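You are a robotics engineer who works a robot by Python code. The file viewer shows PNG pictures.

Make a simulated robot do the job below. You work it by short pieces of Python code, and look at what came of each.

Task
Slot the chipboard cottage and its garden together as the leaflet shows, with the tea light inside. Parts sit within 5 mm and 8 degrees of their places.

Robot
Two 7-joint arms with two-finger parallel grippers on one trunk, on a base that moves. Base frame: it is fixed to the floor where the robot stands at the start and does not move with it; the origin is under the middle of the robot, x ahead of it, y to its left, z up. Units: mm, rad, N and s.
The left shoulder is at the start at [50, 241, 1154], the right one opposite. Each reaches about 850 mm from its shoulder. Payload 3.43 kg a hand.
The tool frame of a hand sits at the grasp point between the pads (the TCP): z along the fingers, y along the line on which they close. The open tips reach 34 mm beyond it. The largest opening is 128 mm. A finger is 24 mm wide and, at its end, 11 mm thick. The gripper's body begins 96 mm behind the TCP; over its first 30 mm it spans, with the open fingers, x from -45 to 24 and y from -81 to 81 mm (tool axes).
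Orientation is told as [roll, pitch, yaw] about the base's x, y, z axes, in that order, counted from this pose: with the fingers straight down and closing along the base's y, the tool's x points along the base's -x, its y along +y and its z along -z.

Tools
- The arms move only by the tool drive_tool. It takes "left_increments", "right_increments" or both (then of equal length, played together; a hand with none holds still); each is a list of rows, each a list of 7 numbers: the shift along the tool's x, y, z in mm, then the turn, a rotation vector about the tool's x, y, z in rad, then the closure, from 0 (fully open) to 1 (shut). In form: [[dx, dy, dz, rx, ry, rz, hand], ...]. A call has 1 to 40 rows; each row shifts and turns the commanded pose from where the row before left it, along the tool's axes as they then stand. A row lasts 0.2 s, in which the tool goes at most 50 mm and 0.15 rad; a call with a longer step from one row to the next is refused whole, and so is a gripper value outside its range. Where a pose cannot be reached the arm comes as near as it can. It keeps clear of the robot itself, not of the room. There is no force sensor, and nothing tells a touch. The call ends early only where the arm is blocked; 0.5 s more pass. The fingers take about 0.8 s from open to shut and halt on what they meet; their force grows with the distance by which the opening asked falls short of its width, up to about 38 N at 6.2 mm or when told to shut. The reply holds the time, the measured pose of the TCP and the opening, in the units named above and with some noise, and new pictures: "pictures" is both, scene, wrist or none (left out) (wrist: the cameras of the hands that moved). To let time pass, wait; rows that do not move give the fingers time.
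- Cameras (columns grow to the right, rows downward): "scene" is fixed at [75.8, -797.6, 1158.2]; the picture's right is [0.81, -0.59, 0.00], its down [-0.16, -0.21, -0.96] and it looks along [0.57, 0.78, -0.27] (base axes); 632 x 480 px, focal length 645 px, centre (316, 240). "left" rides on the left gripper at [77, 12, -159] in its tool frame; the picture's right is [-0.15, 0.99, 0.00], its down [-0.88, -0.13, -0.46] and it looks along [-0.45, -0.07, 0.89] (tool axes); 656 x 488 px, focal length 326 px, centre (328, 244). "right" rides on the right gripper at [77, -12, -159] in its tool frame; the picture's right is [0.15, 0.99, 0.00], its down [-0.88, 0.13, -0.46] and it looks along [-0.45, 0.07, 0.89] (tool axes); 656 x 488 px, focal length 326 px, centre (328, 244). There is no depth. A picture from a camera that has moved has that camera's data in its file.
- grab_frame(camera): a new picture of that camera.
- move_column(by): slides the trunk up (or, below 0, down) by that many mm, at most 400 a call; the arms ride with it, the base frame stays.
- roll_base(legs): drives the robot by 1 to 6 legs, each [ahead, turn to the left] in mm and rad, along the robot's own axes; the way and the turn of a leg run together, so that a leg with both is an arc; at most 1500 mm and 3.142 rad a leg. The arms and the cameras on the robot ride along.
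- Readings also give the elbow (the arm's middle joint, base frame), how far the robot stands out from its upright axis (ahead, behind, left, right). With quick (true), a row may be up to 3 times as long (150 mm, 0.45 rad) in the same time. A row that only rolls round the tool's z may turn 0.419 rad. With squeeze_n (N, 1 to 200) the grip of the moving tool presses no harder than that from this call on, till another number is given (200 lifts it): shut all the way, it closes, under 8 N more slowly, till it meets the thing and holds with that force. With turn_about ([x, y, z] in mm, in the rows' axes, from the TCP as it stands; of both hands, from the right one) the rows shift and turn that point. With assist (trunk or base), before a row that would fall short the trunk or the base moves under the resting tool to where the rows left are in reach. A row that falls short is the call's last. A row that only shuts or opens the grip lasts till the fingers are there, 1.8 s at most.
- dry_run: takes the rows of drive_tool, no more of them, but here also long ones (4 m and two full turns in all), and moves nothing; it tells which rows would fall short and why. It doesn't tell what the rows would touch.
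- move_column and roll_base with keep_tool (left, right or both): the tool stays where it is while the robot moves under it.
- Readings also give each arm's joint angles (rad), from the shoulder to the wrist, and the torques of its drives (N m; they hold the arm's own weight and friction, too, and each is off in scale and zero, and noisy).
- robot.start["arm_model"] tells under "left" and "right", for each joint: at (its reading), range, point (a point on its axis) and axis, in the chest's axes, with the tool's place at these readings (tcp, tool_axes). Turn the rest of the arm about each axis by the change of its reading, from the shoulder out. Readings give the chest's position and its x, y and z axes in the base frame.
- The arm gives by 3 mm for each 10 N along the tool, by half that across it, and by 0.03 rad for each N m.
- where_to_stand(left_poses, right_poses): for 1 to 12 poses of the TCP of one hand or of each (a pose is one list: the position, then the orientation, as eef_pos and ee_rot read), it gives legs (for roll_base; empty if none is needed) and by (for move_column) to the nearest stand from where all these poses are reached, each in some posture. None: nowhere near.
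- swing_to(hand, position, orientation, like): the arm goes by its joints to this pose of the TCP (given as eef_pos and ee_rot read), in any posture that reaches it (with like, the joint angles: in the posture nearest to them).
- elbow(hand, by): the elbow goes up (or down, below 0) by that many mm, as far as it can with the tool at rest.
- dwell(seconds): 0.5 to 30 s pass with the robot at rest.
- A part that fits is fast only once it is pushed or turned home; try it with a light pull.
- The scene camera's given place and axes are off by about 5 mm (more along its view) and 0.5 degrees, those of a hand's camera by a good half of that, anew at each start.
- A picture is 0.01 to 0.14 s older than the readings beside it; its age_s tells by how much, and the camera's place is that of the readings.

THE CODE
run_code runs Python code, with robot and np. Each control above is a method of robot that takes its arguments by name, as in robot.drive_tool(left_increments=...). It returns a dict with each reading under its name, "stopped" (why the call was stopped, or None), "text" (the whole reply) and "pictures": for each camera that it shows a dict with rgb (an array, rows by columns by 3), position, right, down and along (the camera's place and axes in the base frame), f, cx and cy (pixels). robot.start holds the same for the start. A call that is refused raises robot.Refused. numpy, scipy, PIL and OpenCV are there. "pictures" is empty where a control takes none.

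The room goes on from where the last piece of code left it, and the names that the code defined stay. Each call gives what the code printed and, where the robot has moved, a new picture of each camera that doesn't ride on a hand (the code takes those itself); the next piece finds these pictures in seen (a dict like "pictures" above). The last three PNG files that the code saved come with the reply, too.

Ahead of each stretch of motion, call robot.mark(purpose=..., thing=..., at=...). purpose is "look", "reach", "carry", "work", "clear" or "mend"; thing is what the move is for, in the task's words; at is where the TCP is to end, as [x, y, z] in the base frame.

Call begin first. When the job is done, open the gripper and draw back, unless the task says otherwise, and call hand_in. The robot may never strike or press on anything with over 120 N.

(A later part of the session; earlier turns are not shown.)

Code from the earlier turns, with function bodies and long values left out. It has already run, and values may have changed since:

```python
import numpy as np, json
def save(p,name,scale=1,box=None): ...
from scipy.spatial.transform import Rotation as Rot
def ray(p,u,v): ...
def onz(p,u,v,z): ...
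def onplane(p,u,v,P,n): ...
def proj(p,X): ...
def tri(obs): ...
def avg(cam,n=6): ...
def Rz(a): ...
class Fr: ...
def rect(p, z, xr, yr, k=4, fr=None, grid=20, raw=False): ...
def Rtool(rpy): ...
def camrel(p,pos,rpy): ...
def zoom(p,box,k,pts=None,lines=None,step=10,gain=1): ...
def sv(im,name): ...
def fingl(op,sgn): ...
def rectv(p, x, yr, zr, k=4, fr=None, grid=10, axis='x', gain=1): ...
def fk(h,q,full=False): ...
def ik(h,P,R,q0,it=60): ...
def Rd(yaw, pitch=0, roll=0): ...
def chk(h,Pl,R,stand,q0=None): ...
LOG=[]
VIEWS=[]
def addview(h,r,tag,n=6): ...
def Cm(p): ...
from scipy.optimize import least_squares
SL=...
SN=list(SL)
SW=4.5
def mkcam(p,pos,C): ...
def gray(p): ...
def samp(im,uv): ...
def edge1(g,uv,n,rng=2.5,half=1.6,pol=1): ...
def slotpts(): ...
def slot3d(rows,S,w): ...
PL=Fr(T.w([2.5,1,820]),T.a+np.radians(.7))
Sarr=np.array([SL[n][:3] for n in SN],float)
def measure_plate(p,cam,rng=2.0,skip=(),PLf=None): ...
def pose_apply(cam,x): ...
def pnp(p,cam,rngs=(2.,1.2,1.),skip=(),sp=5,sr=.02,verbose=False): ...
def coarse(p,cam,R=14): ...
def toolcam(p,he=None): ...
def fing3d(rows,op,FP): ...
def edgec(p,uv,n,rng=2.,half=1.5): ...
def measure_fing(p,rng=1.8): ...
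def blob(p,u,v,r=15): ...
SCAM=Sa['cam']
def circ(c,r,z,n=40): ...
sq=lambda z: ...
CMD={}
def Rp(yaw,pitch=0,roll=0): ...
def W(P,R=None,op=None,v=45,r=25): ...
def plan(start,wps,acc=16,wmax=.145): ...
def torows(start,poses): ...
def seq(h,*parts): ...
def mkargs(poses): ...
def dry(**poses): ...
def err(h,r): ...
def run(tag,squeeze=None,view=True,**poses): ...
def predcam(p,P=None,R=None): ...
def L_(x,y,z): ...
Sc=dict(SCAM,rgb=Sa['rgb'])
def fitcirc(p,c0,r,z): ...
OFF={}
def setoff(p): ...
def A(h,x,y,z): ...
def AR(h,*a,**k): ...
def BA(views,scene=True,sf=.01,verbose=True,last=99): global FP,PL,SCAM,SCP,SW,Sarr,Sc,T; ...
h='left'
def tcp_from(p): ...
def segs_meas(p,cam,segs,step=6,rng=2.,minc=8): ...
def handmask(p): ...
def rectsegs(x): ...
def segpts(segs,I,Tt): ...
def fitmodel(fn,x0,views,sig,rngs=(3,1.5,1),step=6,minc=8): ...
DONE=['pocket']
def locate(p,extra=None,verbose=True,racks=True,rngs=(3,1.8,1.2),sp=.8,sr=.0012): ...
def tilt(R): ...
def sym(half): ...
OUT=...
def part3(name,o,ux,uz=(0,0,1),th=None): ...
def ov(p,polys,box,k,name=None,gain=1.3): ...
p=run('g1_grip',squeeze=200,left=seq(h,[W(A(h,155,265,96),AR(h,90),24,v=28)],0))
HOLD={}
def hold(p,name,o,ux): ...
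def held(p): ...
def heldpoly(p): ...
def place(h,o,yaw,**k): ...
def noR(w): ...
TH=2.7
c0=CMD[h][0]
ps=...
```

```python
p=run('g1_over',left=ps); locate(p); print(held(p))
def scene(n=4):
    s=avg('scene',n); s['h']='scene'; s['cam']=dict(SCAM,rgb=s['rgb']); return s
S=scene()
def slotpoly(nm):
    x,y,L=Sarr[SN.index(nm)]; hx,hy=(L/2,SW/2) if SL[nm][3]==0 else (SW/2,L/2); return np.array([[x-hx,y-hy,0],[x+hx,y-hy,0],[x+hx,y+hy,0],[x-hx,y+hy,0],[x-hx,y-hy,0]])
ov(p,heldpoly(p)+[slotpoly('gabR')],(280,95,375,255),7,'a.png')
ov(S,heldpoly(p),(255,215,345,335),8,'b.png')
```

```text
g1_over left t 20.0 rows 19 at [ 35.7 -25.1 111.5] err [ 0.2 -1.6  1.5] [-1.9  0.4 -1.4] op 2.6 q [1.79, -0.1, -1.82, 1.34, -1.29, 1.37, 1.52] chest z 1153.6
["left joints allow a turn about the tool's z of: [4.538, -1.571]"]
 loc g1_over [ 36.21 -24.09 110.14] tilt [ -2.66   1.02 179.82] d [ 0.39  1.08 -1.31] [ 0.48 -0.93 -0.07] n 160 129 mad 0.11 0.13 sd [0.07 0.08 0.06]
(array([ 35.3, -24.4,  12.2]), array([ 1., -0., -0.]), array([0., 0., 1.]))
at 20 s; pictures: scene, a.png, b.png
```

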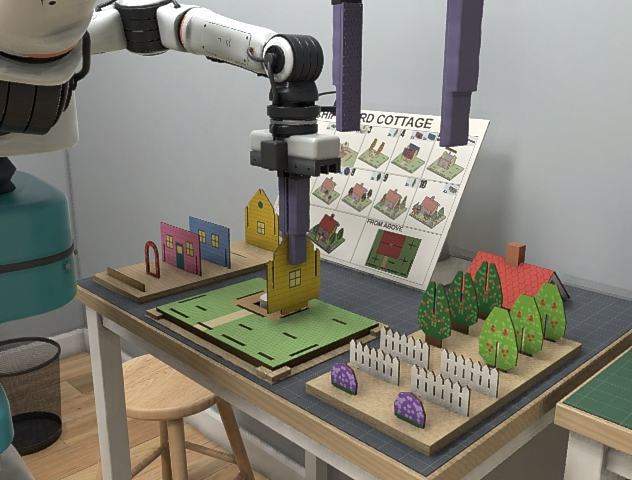

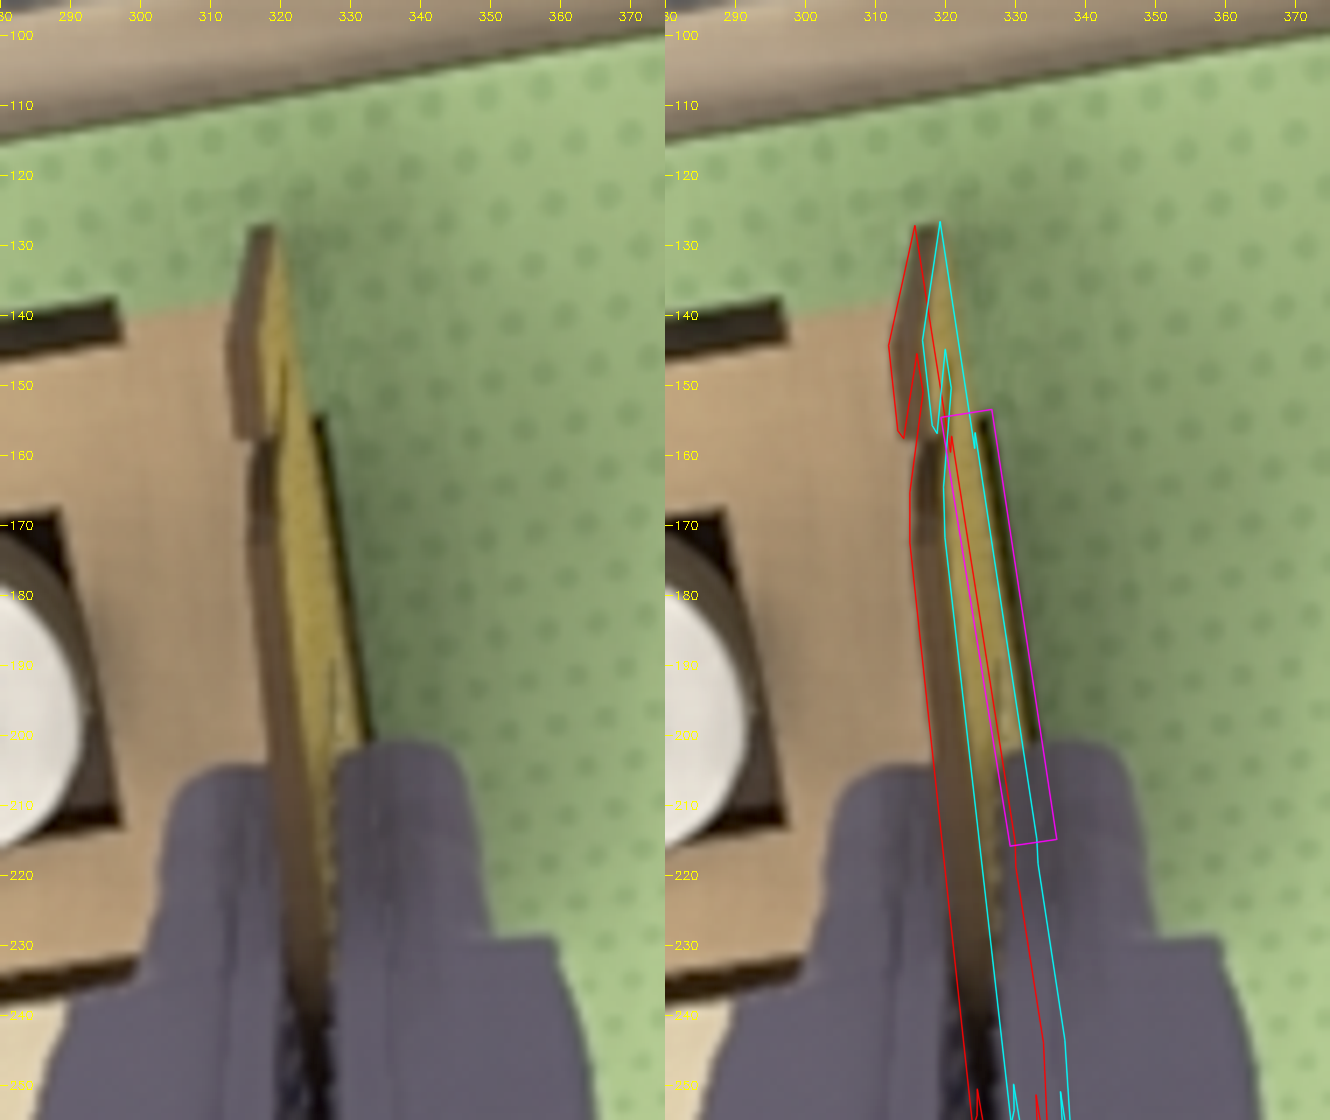

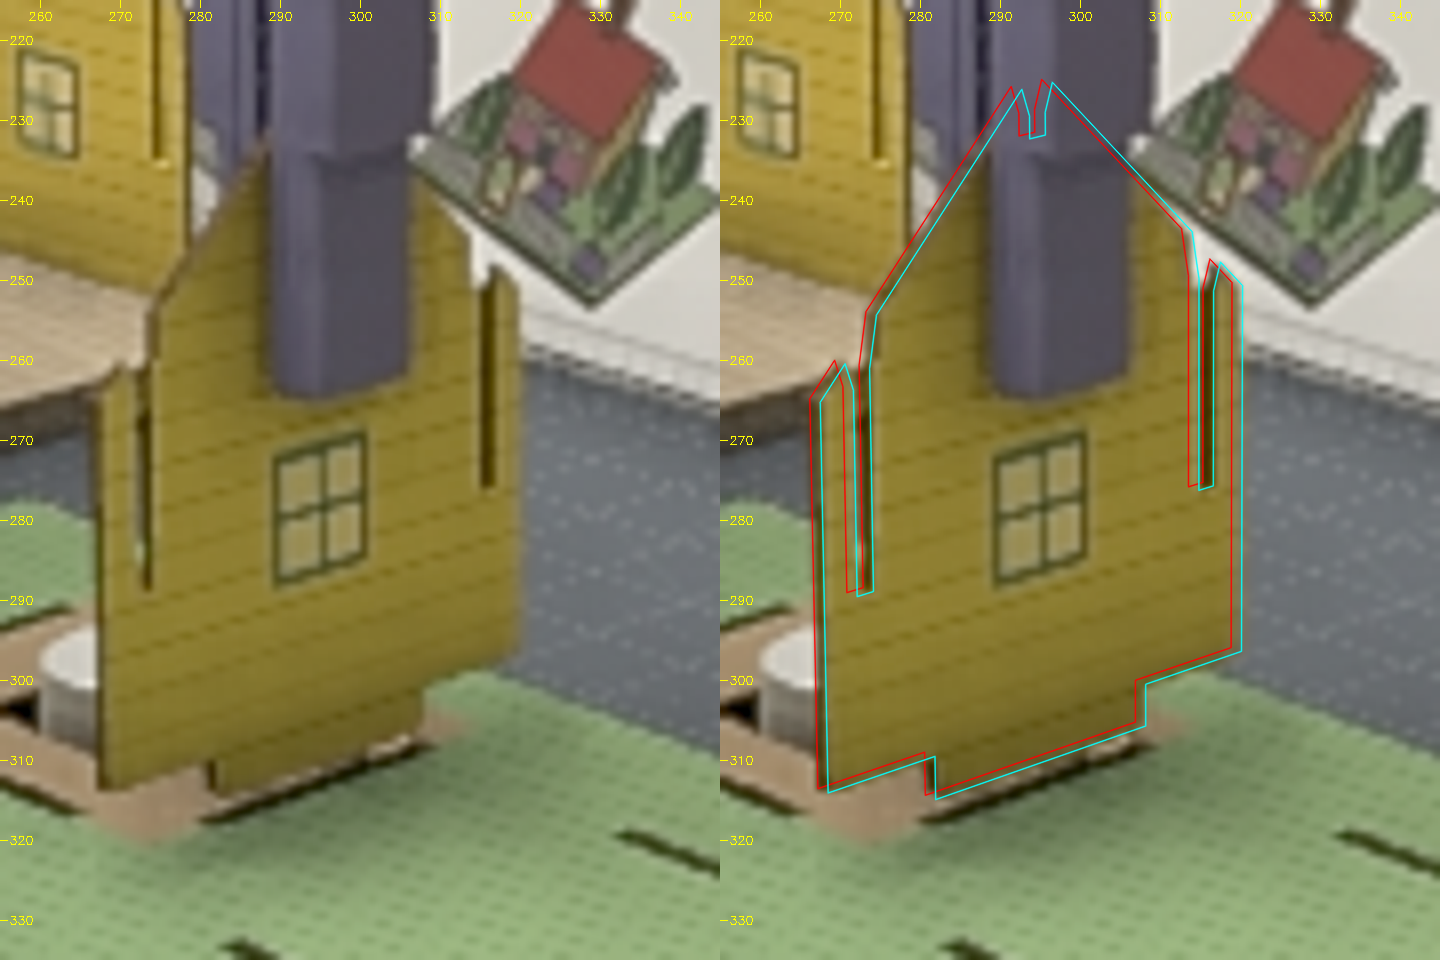

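```python
OUT['gable'][[0,-1],1]=-7.3
robot.mark(purpose='work',thing='gable wall',at=L_(35,-25,97).tolist())
p=run('g1_in',left=seq(h,[place(h,(35,-25,9),180,v=5,r=2),noR(place(h,(35,-25,-2),180,v=5))])); locate(p); print(held(p)); print(LOG[-2]['left_joint torques'],LOG[-1]['left_joint torques'])
S=scene()
ov(p,heldpoly(p)+[slotpoly('gabR')],(280,95,375,255),7,'a.png')
ov(S,heldpoly(p),(255,215,345,335),8,'b.png')
```

```text
g1_in left t 20.8 rows 3 at [ 35.6 -24.8  98.4] err [ 0.5 -0.4  2.6] [-4.6  0.6 -4.6] op 2.6 q [1.77, -0.1, -1.83, 1.34, -1.31, 1.35, 1.52] chest z 1153.6
["left joints allow a turn about the tool's z of: [4.538, -1.571]"]
 loc g1_in [ 35.63 -24.76  99.79] tilt [ -2.77   0.79 179.76] d [0.01 0.03 1.43] [ 0.4  -1.18 -1.02] n 158 122 mad 0.1 0.16 sd [0.06 0.08 0.06]
(array([ 34.8, -25. ,   1.8]), array([ 1., -0.,  0.]), array([-0.,  0.,  1.]))
[13.02, 0.96, 5.8, -1.69, -0.06, -0.1, -0.13] [12.0, 1.16, 4.5, -1.12, -0.34, -0.25, -0.06]
at 21 s; pictures: scene, a.png, b.png
```

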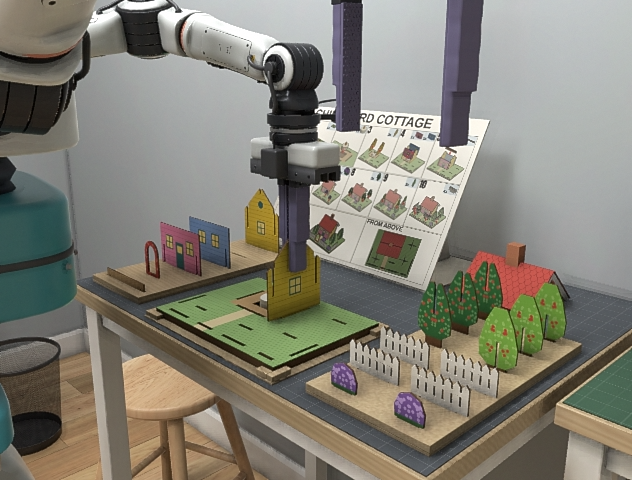

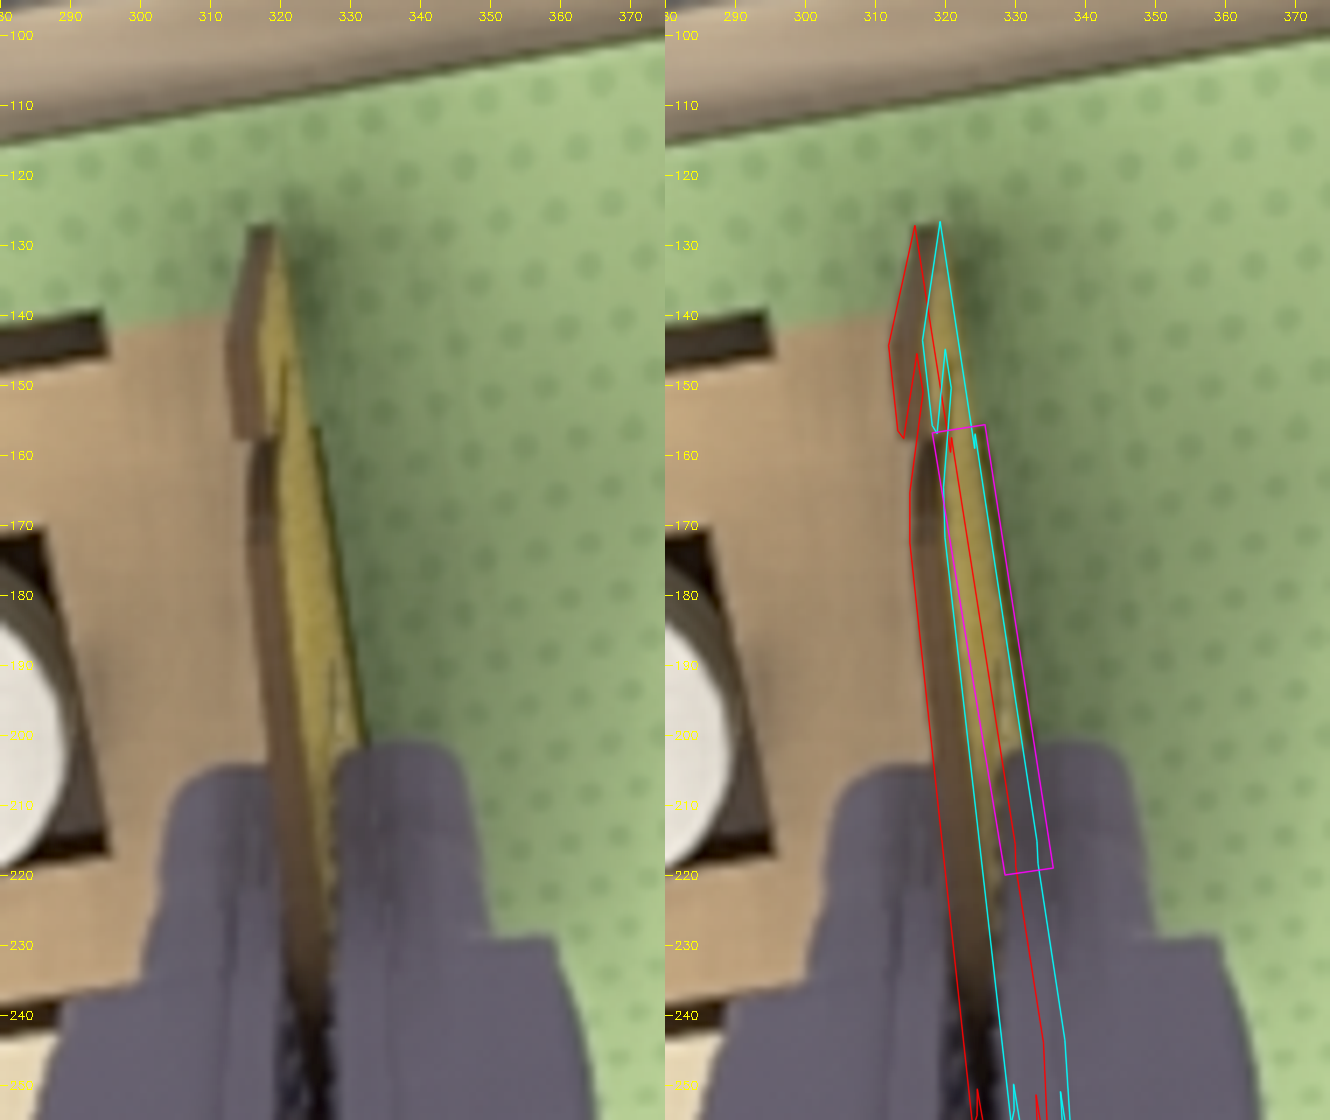

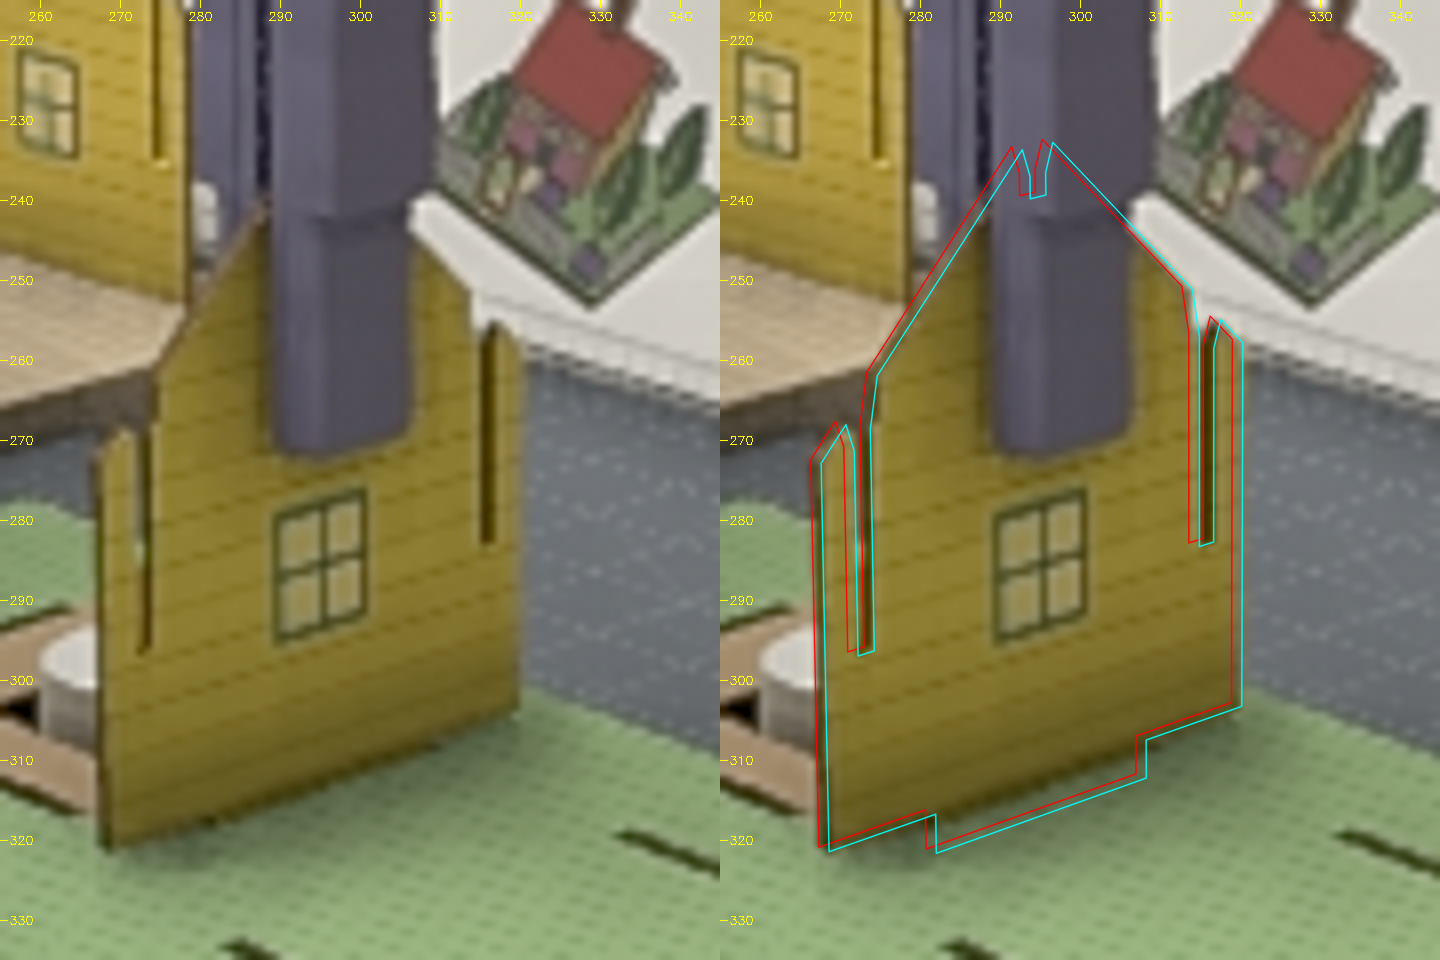

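```python
def again(p,n=6):
    q=avg(p['h'],n); q.pop('last',None)
    for k in('h','tag','P','rpy','q','op','r','cmd'): q[k]=p[k]
    return q
p2=again(p); locate(p2); print(held(p2), np.abs(p2['rgbf']-p['rgbf']).mean(), p['noise'],p2['noise'],p['position'],p2['position'],p['age_s'],p2['age_s'])
print(LOG[-1]['text'])
```

```text
loc g1_in [ 35.63 -24.76  99.79] tilt [ -2.77   0.79 179.76] d [0.02 0.03 1.43] [ 0.4  -1.18 -1.  ] n 158 122 mad 0.1 0.16 sd [0.06 0.08 0.06]
(array([ 34.8, -25. ,   1.8]), array([ 1., -0.,  0.]), array([-0.,  0.,  1.])) 2.6952171 3.8573377 5.9292607 [ 622.6  -95.6 1071.8] [ 622.6  -95.6 1071.8] 0.107 0.107
t: 20.8
left_eef_pos: [544.1, -94.3, 912.1]
left_ee_rot: [0.003, -0.002, -3.0]
left_opening: 2.6
left_joint angles: [1.772, -0.099, -1.829, 1.34, -1.306, 1.347, 1.524]
left_joint torques: [12.0, 1.16, 4.5, -1.12, -0.34, -0.25, -0.06]
left_elbow: [471.2, 192.5, 1207.9]
right_eef_pos: [474.2, -363.7, 1127.0]
right_ee_rot: [-0.001, 0.0, 0.0]
right_opening: 128.3
right_joint angles: [-0.162, 2.087, 0.546, 1.892, -0.97, 1.709, -2.59]
right_joint torques: [6.7, 8.2, 5.29, -3.48, 0.03, -0.01, -0.04]
right_elbow: [212.4, -504.9, 1308.7]
left joints allow a turn about the tool's z of: [4.538, -1.571]
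trunk travel left (down, up): [-325.0, 76.0]
robot x, y, heading: [114.5, 1.9, -0.003]
stands out: [525.0, 280.0, 297.0, 579.0]
chest position: [118.2, 0.7, 1153.6]
chest axes: [[1.0, 0.0014, 0.0001], [-0.0014, 1.0, 0.0], [-0.0001, 0.0, 1.0]]
at 21 s; pictures: none, as the robot has not moved
```

```python
p=run('g1_push',left=seq(h,[W(CMD[h][0]+[0,0,-4],v=2.5)])); keep=OFF[h]; locate(p); print(held(p)); print(LOG[-2]['left_joint torques'],LOG[-1]['left_joint torques'])
S=scene()
ov(p,heldpoly(p)+[slotpoly('gabR')],(280,95,375,255),7,'a.png')
ov(S,heldpoly(p),(255,215,345,335),8,'b.png')
```

```text
g1_push left t 21.4 rows 2 at [ 35.5 -24.9  98.3] err [ 0.3 -0.4  6.5] [-4.6 -1.4 -4.6] op 2.6 q [1.77, -0.1, -1.83, 1.34, -1.31, 1.35, 1.52] chest z 1153.0
["left joints allow a turn about the tool's z of: [4.538, -1.571]"]
 loc g1_push [ 35.79 -24.81  98.49] tilt [ -2.7   -0.74 179.78] d [0.28 0.1  0.24] [ 0.41 -0.7  -0.77] n 158 122 mad 0.1 0.15 sd [0.06 0.08 0.06]
(array([ 35.1, -25.1,   0.6]), array([ 1., -0.,  0.]), array([-0.,  0.,  1.]))
[12.0, 1.16, 4.5, -1.12, -0.34, -0.25, -0.06] [8.83, -0.04, 3.01, 0.11, -0.06, -0.35, -0.01]
at 21 s; pictures: scene, a.png, b.png
```

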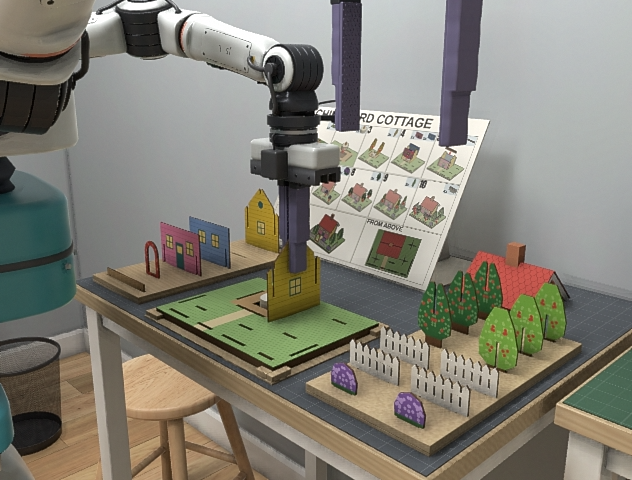

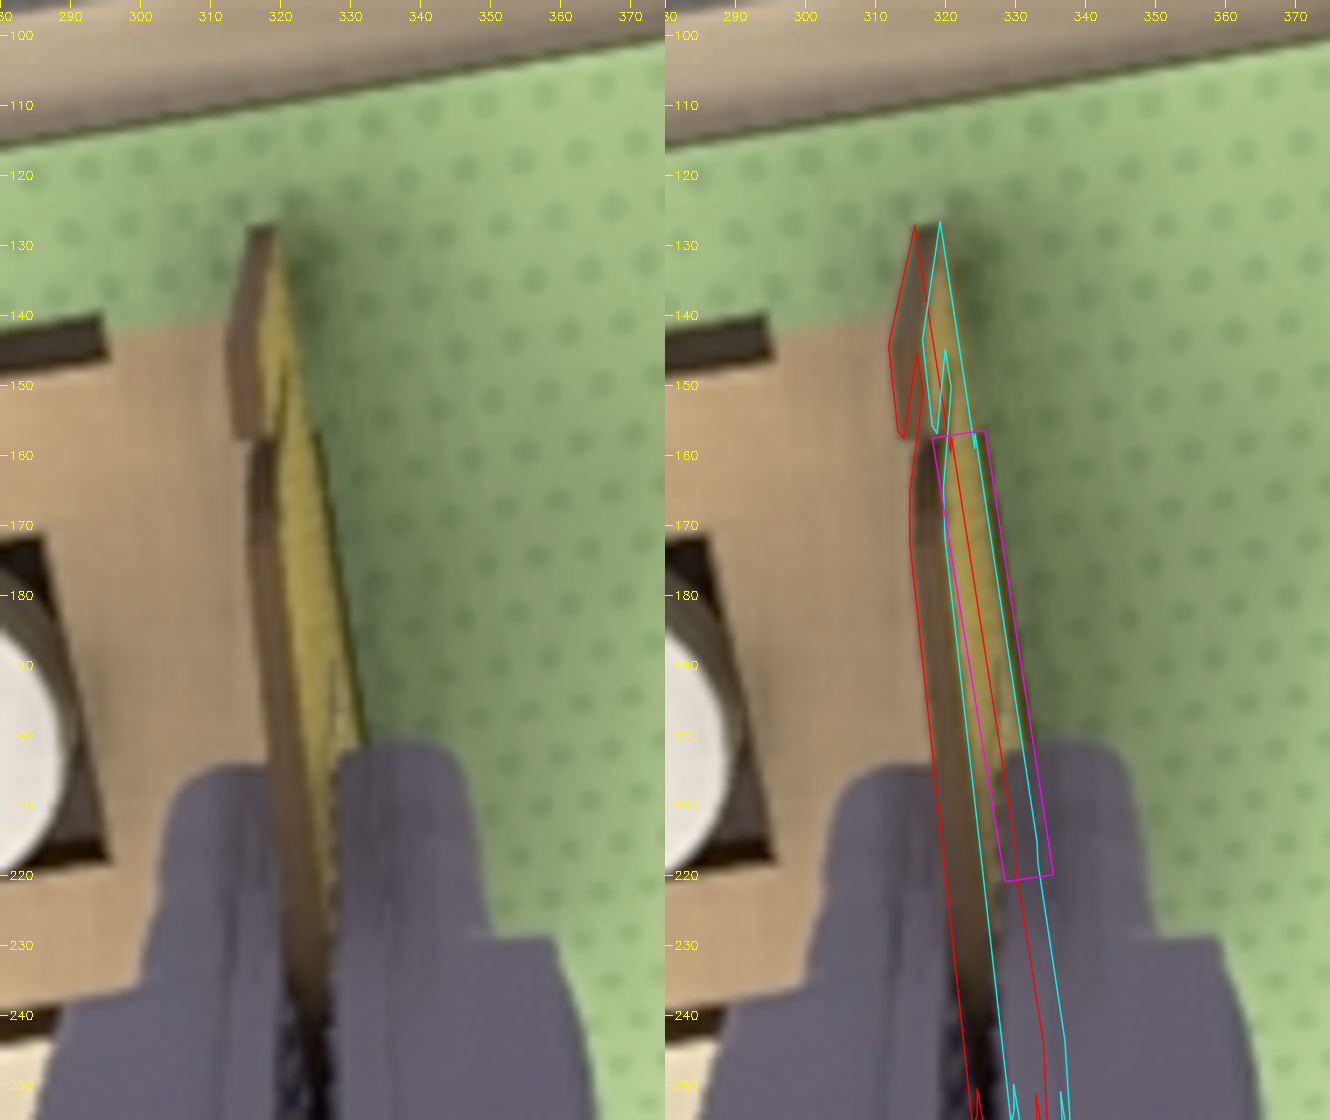

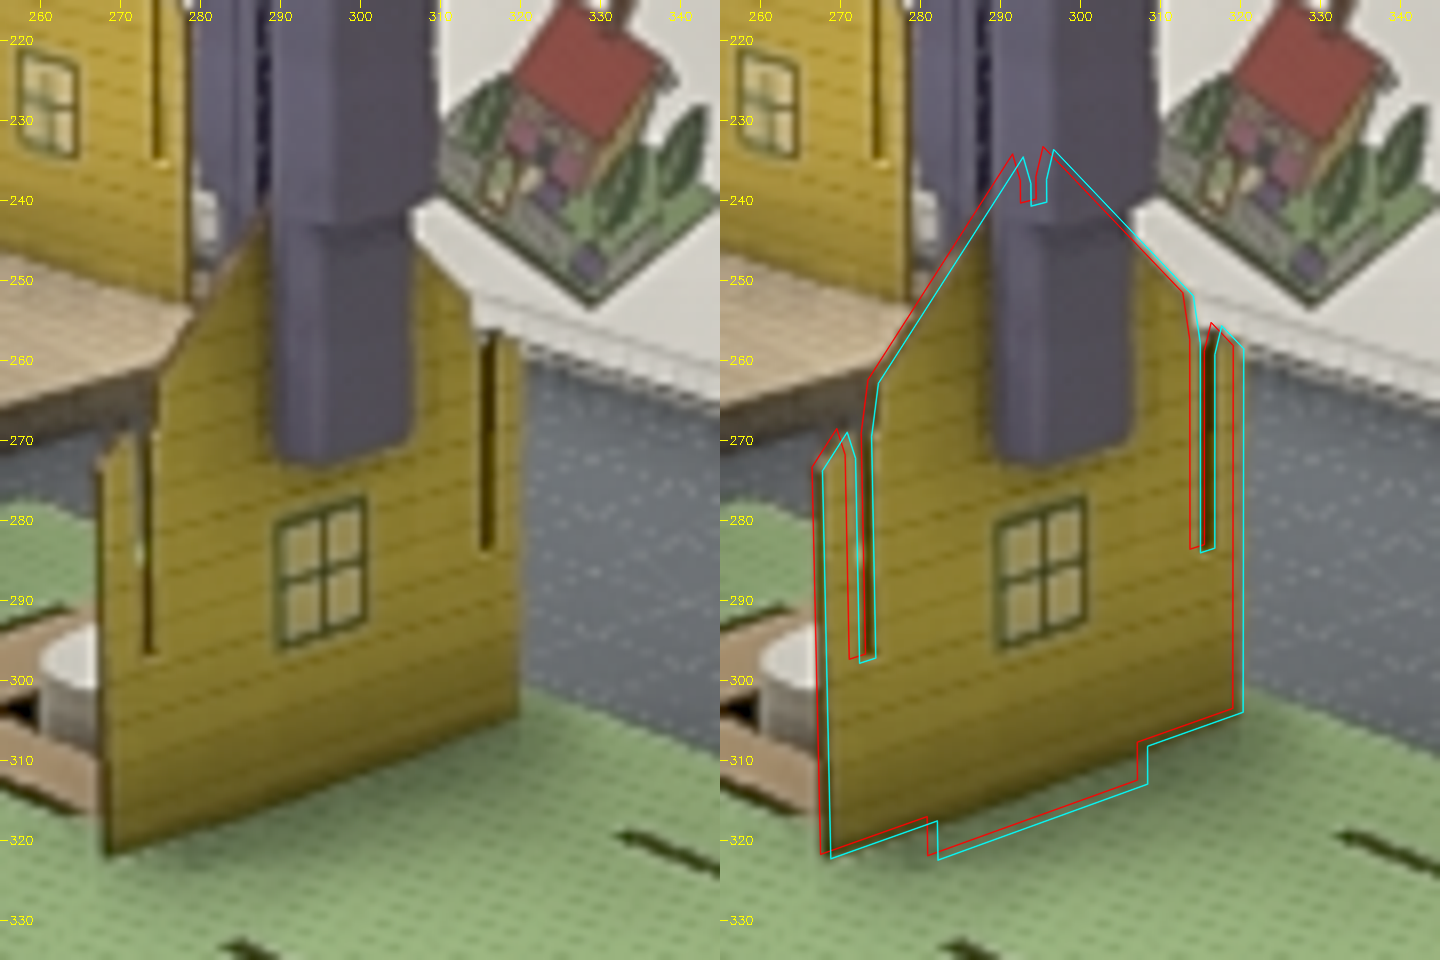

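```python
print('leaflet top',PL.l(onplane(Sc,489.5,120,PL.w([0,-75,0]),Rz(PL.a)@[0,1,0])),PL.l(onz(Sc,424,291,PL.o[2]-13)))
DONE.append('gabR')
def offof(tag):
    v=[x for x in VIEWS if x['tag']==tag][-1]; return (v['cmd'][0]-v['Pf'],v['cmd'][1]@v['Rf'].T)
for t_ in('tea_pre','tea_over','g1_pre','g1_grip','g1_over'): o=offof(t_); print(t_,Rz(-PL.a)@o[0],Rz(-PL.a)@Rot.from_matrix(o[1]).as_rotvec()*1e3)
OFF[h]=offof('g1_grip'); OFF[h]=(OFF[h][0]-Rz(PL.a)@[0,.4,0],OFF[h][1])
def release(h,up=5,op=20):
    c=CMD[h]; P=c[0]+[0,0,up]; return [[P,c[1],c[2]],[P,c[1],float(op)]]
robot.mark(purpose='clear',thing='gable wall',at=L_(35,-25,165).tolist())
rel=release(h,5.5); up=plan(rel[-1],[W(rel[-1][0]+[0,0,62],CMD[h][1],r=10),W(A(h,60,10,178),r=25),W(A(h,212,258,178),AR(h,90),30,r=20),W(A(h,215,265,150),r=8),W(A(h,215,265,96),None,26,v=30)])
print([np.round(PL.l(x[0])).tolist() for x in up]); r=dry(left=rel+up)
```

```text
leaflet top [430.4 -75.  248.1] [268.7 -76.4 -13. ]
tea_pre [-0.5  1.  -0.2] [-2.7  2.4 -0.5]
tea_over [ 0.2 -0.3  0.3] [-1.9 -2.8  0.1]
g1_pre [-0.5  0.6 -0.5] [-0.3  0.5  2.8]
g1_grip [-0.4  1.5  0. ] [-1.1  0.8 -1.8]
g1_over [-0.7  0.6 -0.2] [1.6 0.6 1.5]
[[35.0, -24.0, 110.0], [35.0, -24.0, 138.0], [43.0, -13.0, 165.0], [59.0, 10.0, 175.0], [75.0, 36.0, 178.0], [91.0, 62.0, 178.0], [107.0, 88.0, 178.0], [122.0, 114.0, 178.0], [138.0, 140.0, 178.0], [154.0, 166.0, 178.0], [170.0, 192.0, 178.0], [186.0, 218.0, 178.0], [202.0, 244.0, 178.0], [213.0, 263.0, 161.0], [215.0, 266.0, 131.0], [215.0, 266.0, 106.0], [215.0, 266.0, 96.0]]
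{'left': 19} every row is in reach
at 21 s; pictures: scene
```

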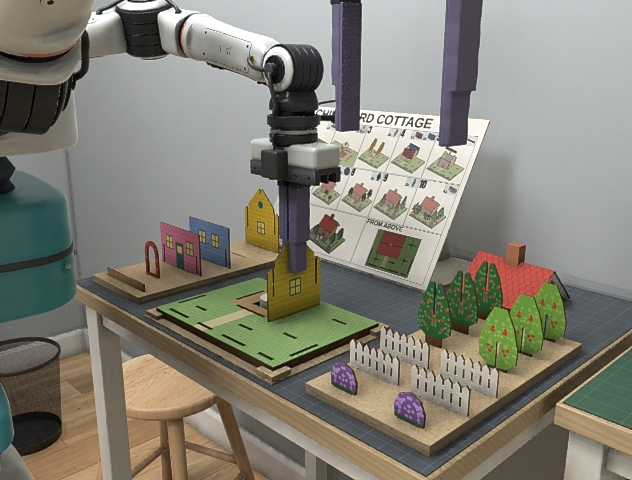

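```python
robot.mark(purpose='clear',thing='gable wall',at=(CMD[h][0]+[0,0,5.5]).tolist())
run('g1_rel',view=False,left=release(h,5.5))
robot.mark(purpose='reach',thing='gable wall',at=L_(215,265,96).tolist())
c0=CMD[h][0]
ps=seq(h,[W(c0+[0,0,60],CMD[h][1],r=0),W(c0+[0,0,85],r=22),W(A(h,215,265,182),AR(h,90),30,r=28),W(A(h,215,265,96),None,26,v=30)],0)
print([np.round(PL.l(x[0])).tolist() for x in ps])
p=run('g2_grip',left=ps); locate(p)
ov(p,part3('gable',(215,265,-2.5),(0,1,0)),(280,95,375,255),6,'a.png')
S=scene(); ov(S,part3('gable',(35,-25,.5),(1,0,0)),(255,215,345,335),8,'b.png')
```

```text
g1_rel left t 22.3 rows 2 at [ 36.1 -24.6  98.3] err [ 0.9 -0.1  1. ] [ 1.4 -0.4 -2.6] op 19.6 q [1.77, -0.1, -1.83, 1.34, -1.31, 1.35, 1.53] chest z 1152.3
["left joints allow a turn about the tool's z of: [4.538, -1.571]"]
[[35.0, -24.0, 110.0], [35.0, -24.0, 139.0], [36.0, -24.0, 175.0], [49.0, -1.0, 182.0], [67.0, 27.0, 182.0], [85.0, 56.0, 182.0], [102.0, 84.0, 182.0], [120.0, 113.0, 182.0], [138.0, 142.0, 182.0], [155.0, 170.0, 182.0], [173.0, 199.0, 182.0], [191.0, 227.0, 182.0], [207.0, 253.0, 180.0], [214.0, 266.0, 162.0], [215.0, 266.0, 132.0], [215.0, 266.0, 106.0], [215.0, 266.0, 96.0], [215.0, 266.0, 96.0]]
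g2_grip left t 26.9 rows 18 at [215.6 264.5  96.3] err [ 1.  -1.6  0.2] [-2.9  4.2 -1.8] op 2.8 q [1.67, 0.58, -1.75, 1.28, -1.45, 1.47, -0.74] chest z 1150.6
["left joints allow a turn about the tool's z of: [2.269, -3.665]"]
 loc g2_grip [215.77 265.99  96.42] tilt [-3.65  4.75 89.8 ] d [-0.07  1.52  0.16] [ 0.37 -0.22  0.13] n 0 80 mad None 0.06 sd [0.16 0.14 0.25]
at 27 s; pictures: scene, a.png, b.png
```

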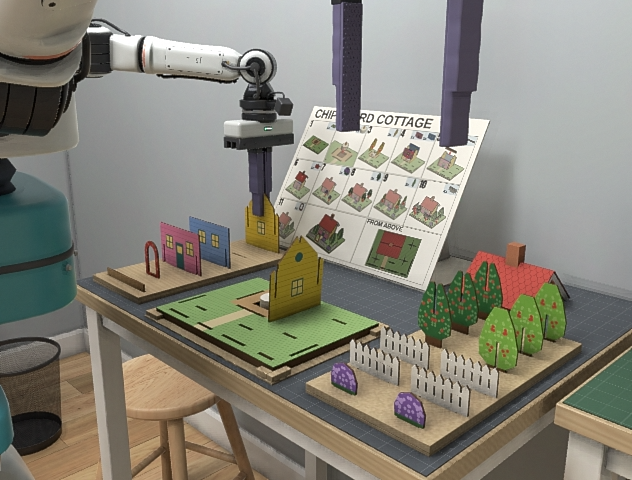

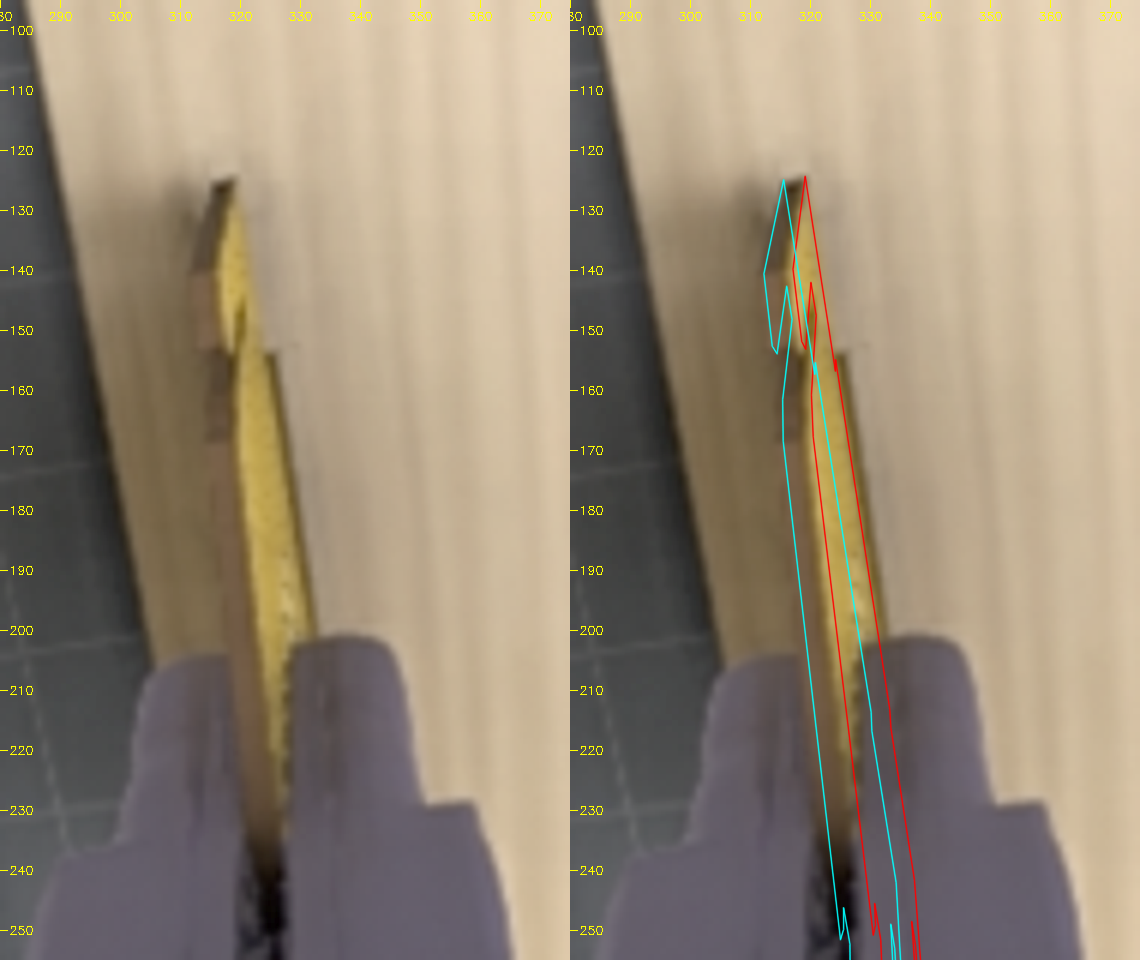

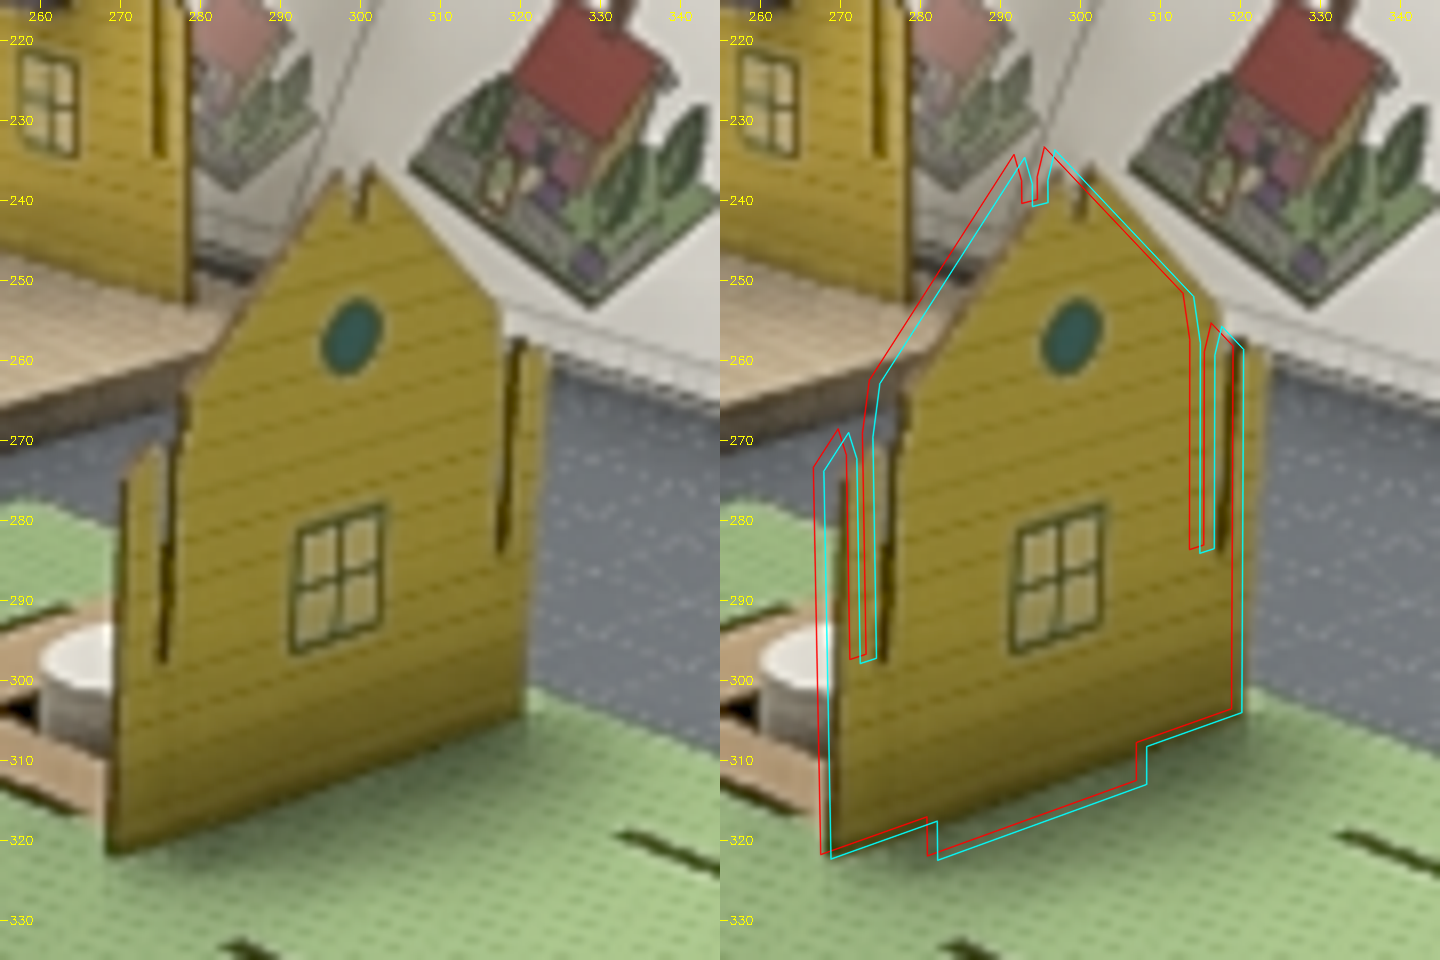

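```python
pg2=p
rv=addview('right',LOG[-1],'idle1'); rv['cam']=predcam(rv); locate(rv)
def posed(name,x,base,ux):
    "x: dx,dy,dz,lean(about ux),rock(about normal),yaw; in mm and mrad"
    ux=np.array(ux,float); n=np.cross(ux,[0,0,1.]); R=Rot.from_rotvec((ux*x[3]+n*x[4]+np.array([0,0,1.])*x[5])/1e3).as_matrix()
    return np.array(base,float)+x[:3],R@ux,R@[0,0,1.]
def vis_segs(name,pose,campos,zmin=0,skipin=True):
    "edges of the part that the camera sees (outline of the facing side, and the far side's where the rim faces the camera)"
    o,ux,uz=pose; n=np.cross(ux,uz); c=PL.l(campos); A_,B_=part3(name,o,ux,uz); q=OUT[name]; q=np.vstack([q,q[:1]])
    sgn=np.sign(np.sum(q[:-1,0]*q[1:,1]-q[1:,0]*q[:-1,1]))
    near,far=(B_,A_) if (c-o)@n>0 else (A_,B_); keys=[]
    for i in range(len(q)-1):
        d=q[i+1]-q[i]
        if min(q[i,1],q[i+1,1])<zmin or np.linalg.norm(d)<6: continue
        on=(d[1]*ux-d[0]*uz)*sgn
        keys.append((int(near is B_),i))
        if (c-near[i])@on>0: keys.append((int(far is B_),i))
    return keys
def fitpart(name,base,ux,views,x0=None,sig=(1,1,1,60,10,10),rngs=(3,2,1.2),zmin=0,keyf=None,verbose=True,minc=8):
    x=np.zeros(6) if x0 is None else np.array(x0,float)
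    def segs(x,keys):
        F=part3(name,*posed(name,x,base,ux)); return [(F[s][i],F[s][i+1]) for s,i in keys]
    for rng in rngs:
        K=[[k for k in vis_segs(name,posed(name,x,base,ux),v['cam']['position'],zmin) if keyf is None or keyf(k)] for v in views]
        obs=[segs_meas(v,v['cam'],segs(x,k),3,rng,minc) for v,k in zip(views,K)]
        res=lambda x:[((proj(v['cam'],PL.w(segpts(segs(x,k),o[0],o[1])))-o[2])*o[3]).sum(1) for v,o,k in zip(views,obs,K) if len(o[0])]
        s=least_squares(lambda x:np.r_[np.concatenate(res(x))/.4,x/np.array(sig)],x,loss='cauchy',x_scale=[1,1,1,10,10,10]); x=s.x
    if verbose:
        with np.printoptions(precision=2): print(' fit',name,np.array(base)+x[:3],'lean,rock,yaw mrad',x[3:],[(len(e),round(float(np.median(np.abs(e))),2)) for e in res(x)])
    return x
x=fitpart('gable',(35,-25,.5),(1,0,0),[S,rv],x0=[0,0,0,85,0,0])
pl=part3('gable',*posed('gable',x,(35,-25,.5),(1,0,0)))
ov(S,pl,(255,215,345,335),8,'b.png'); ov(rv,pl,(470,160,590,280),6,'a.png')
```

```text
loc idle1 [ -72.26 -281.6   312.65] tilt [-0.44 -0.28 -8.18] d [0.3  0.22 0.1 ] [ 0.6  -0.34  2.02] n 184 199 mad 0.11 0.15 sd [0.26 0.18 0.25]
 fit gable [ 34.97 -25.68  -0.12] lean,rock,yaw mrad [75.66 -8.15 -1.34] [(187, 0.23), (175, 0.31)]
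at 27 s; pictures: b.png, a.png
```

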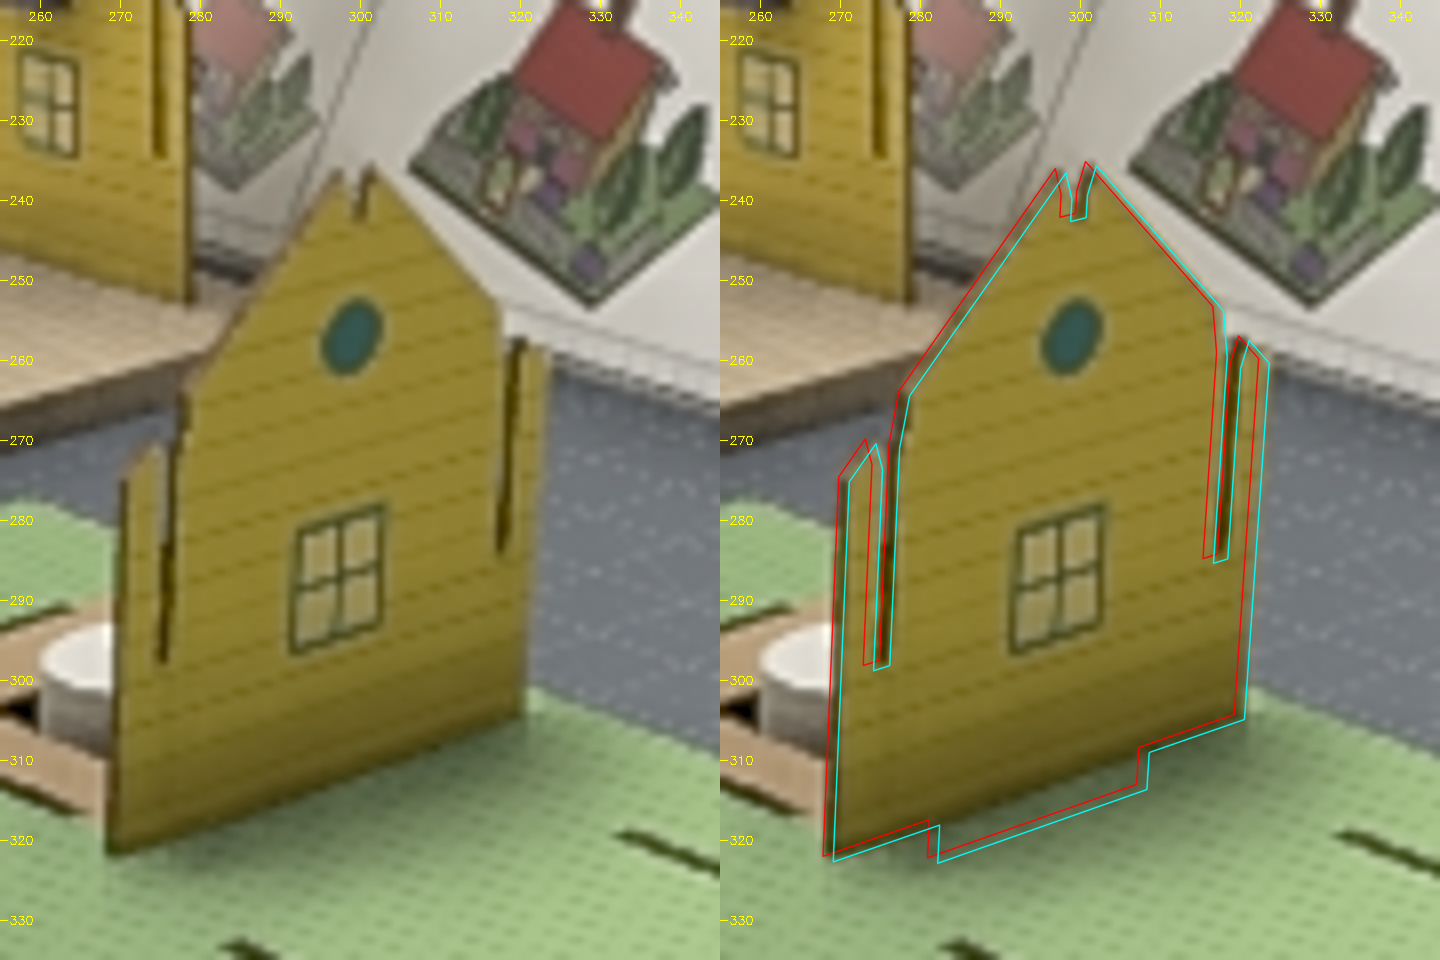

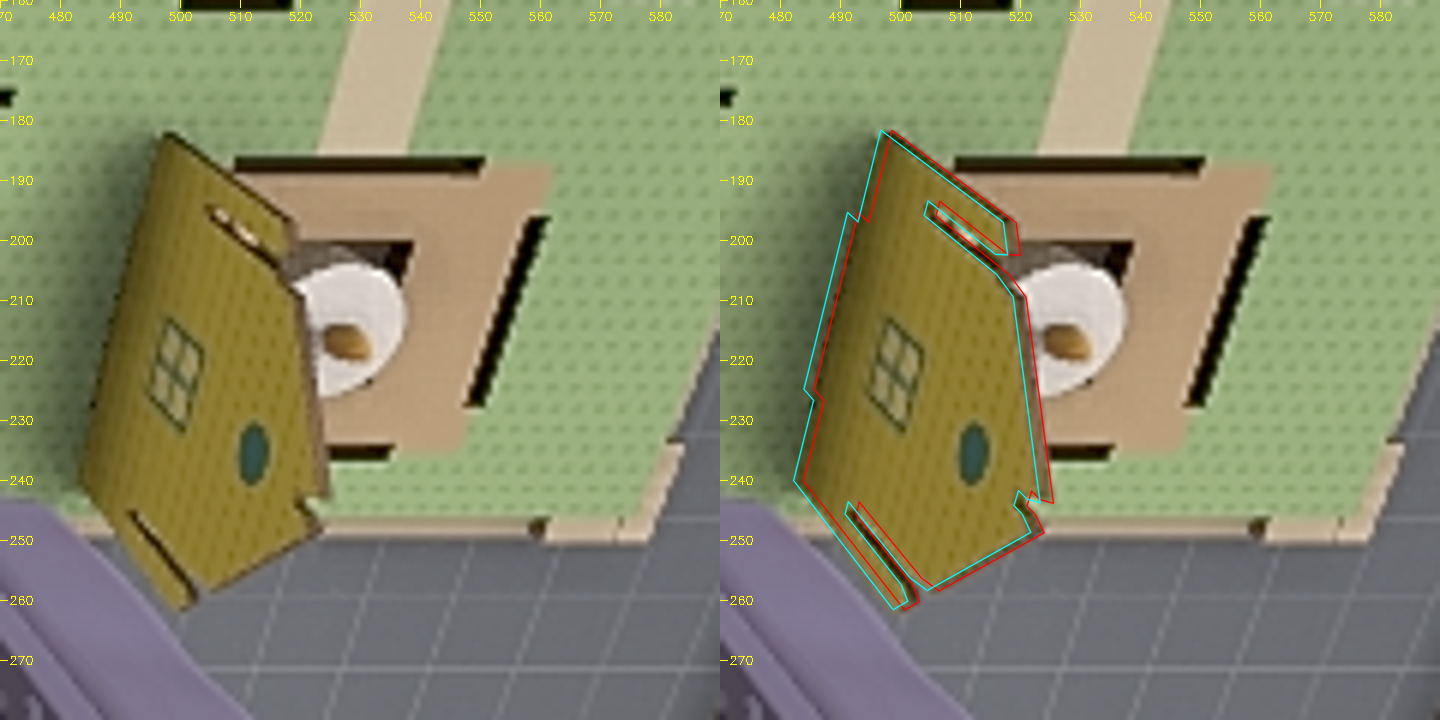

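```python
def force(h,r0,r1):
    q=r1[h+'_joint angles']; P,R,pts,axs=fk(h,q,True); J=np.cross(axs,(P-pts)/1e3); d=np.array(r1[h+'_joint torques'])-r0[h+'_joint torques']
    return Rz(-PL.a)@(-np.linalg.lstsq(J,d,rcond=None)[0])
G={r.get('tag'):r for r in LOG}
for a,b in(('g1_over','g1_in'),('g1_over','g1_push'),('g1_over','g1_rel'),('tea_over','tea_set'),('tea_over','tea_rel')): print(b,force(h,G[a],G[b]),fk(h,G[b]['left_joint angles'])[0]-fk(h,G[a]['left_joint angles'])[0],G[b]['left_cmd'][0]-G[a]['left_cmd'][0])
p=pg2; setoff(p); hold(p,'gable',(215,265,-2.5),(0,1,0))
robot.mark(purpose='carry',thing='gable wall',at=L_(35,75,99).tolist())
c0=CMD[h][0]; OFF[h]=(Rz(PL.a)@[-.4,.5,0],np.eye(3))
ps=seq(h,[W(c0+[0,0,14],v=9,r=0),W(c0+[0,0,38],r=22),W(A(h,208,195,136),CMD[h][1],r=30),place(h,(35,75,38),0,r=16),noR(place(h,(35,75,12),0,v=18))])
p=run('g2_over',left=ps); locate(p); print(held(p))
S=scene()
ov(p,heldpoly(p)+[slotpoly('gabL')],(280,95,375,255),7,'a.png')
ov(S,heldpoly(p),(210,190,330,330),6,'b.png')
```

```text
g1_in [-0.4 -0.7  3.3] [  0.5  -0.8 -10.7] [ -0.2  -0.9 -14.2]
g1_push [ 1.4 -0.1 10.3] [  0.4  -1.5 -11.4] [ -0.2  -0.9 -18.2]
g1_rel [ 0.1 -0.2 -0.3] [ -0.2   0.  -12.1] [ -0.2  -0.9 -12.7]
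tea_set [-0.5  2.1  2.9] [  2.2  -0.3 -11.7] [  0.9   0.2 -13.3]
tea_rel [0.7 1.3 0.1] [  3.1   0.7 -13. ] [  0.9   0.2 -13.3]
 in hand [ 0.6  0.3 98.9] [    3.7     4.7 -1000. ]
g2_over left t 30.9 rows 18 at [ 34.8  75.8 111.6] err [-0.8  0.3  0.6] [2.  0.3 0.3] op 2.8 q [1.68, 0.25, -1.67, 1.71, -1.47, 1.49, -1.55] chest z 1152.9
["left joints allow a turn about the tool's z of: [1.396, -5.061]"]
 loc g2_over [ 34.09  76.52 111.39] tilt [2.19 2.19 0.03] d [-0.82  0.63 -0.17] [ 0.45 -1.77  0.18] n 170 97 mad 0.09 0.12 sd [0.07 0.07 0.05]
(array([33.2, 76.7, 12.5]), array([-1., -0., -0.]), array([-0., -0.,  1.]))
at 31 s; pictures: scene, a.png, b.png
```

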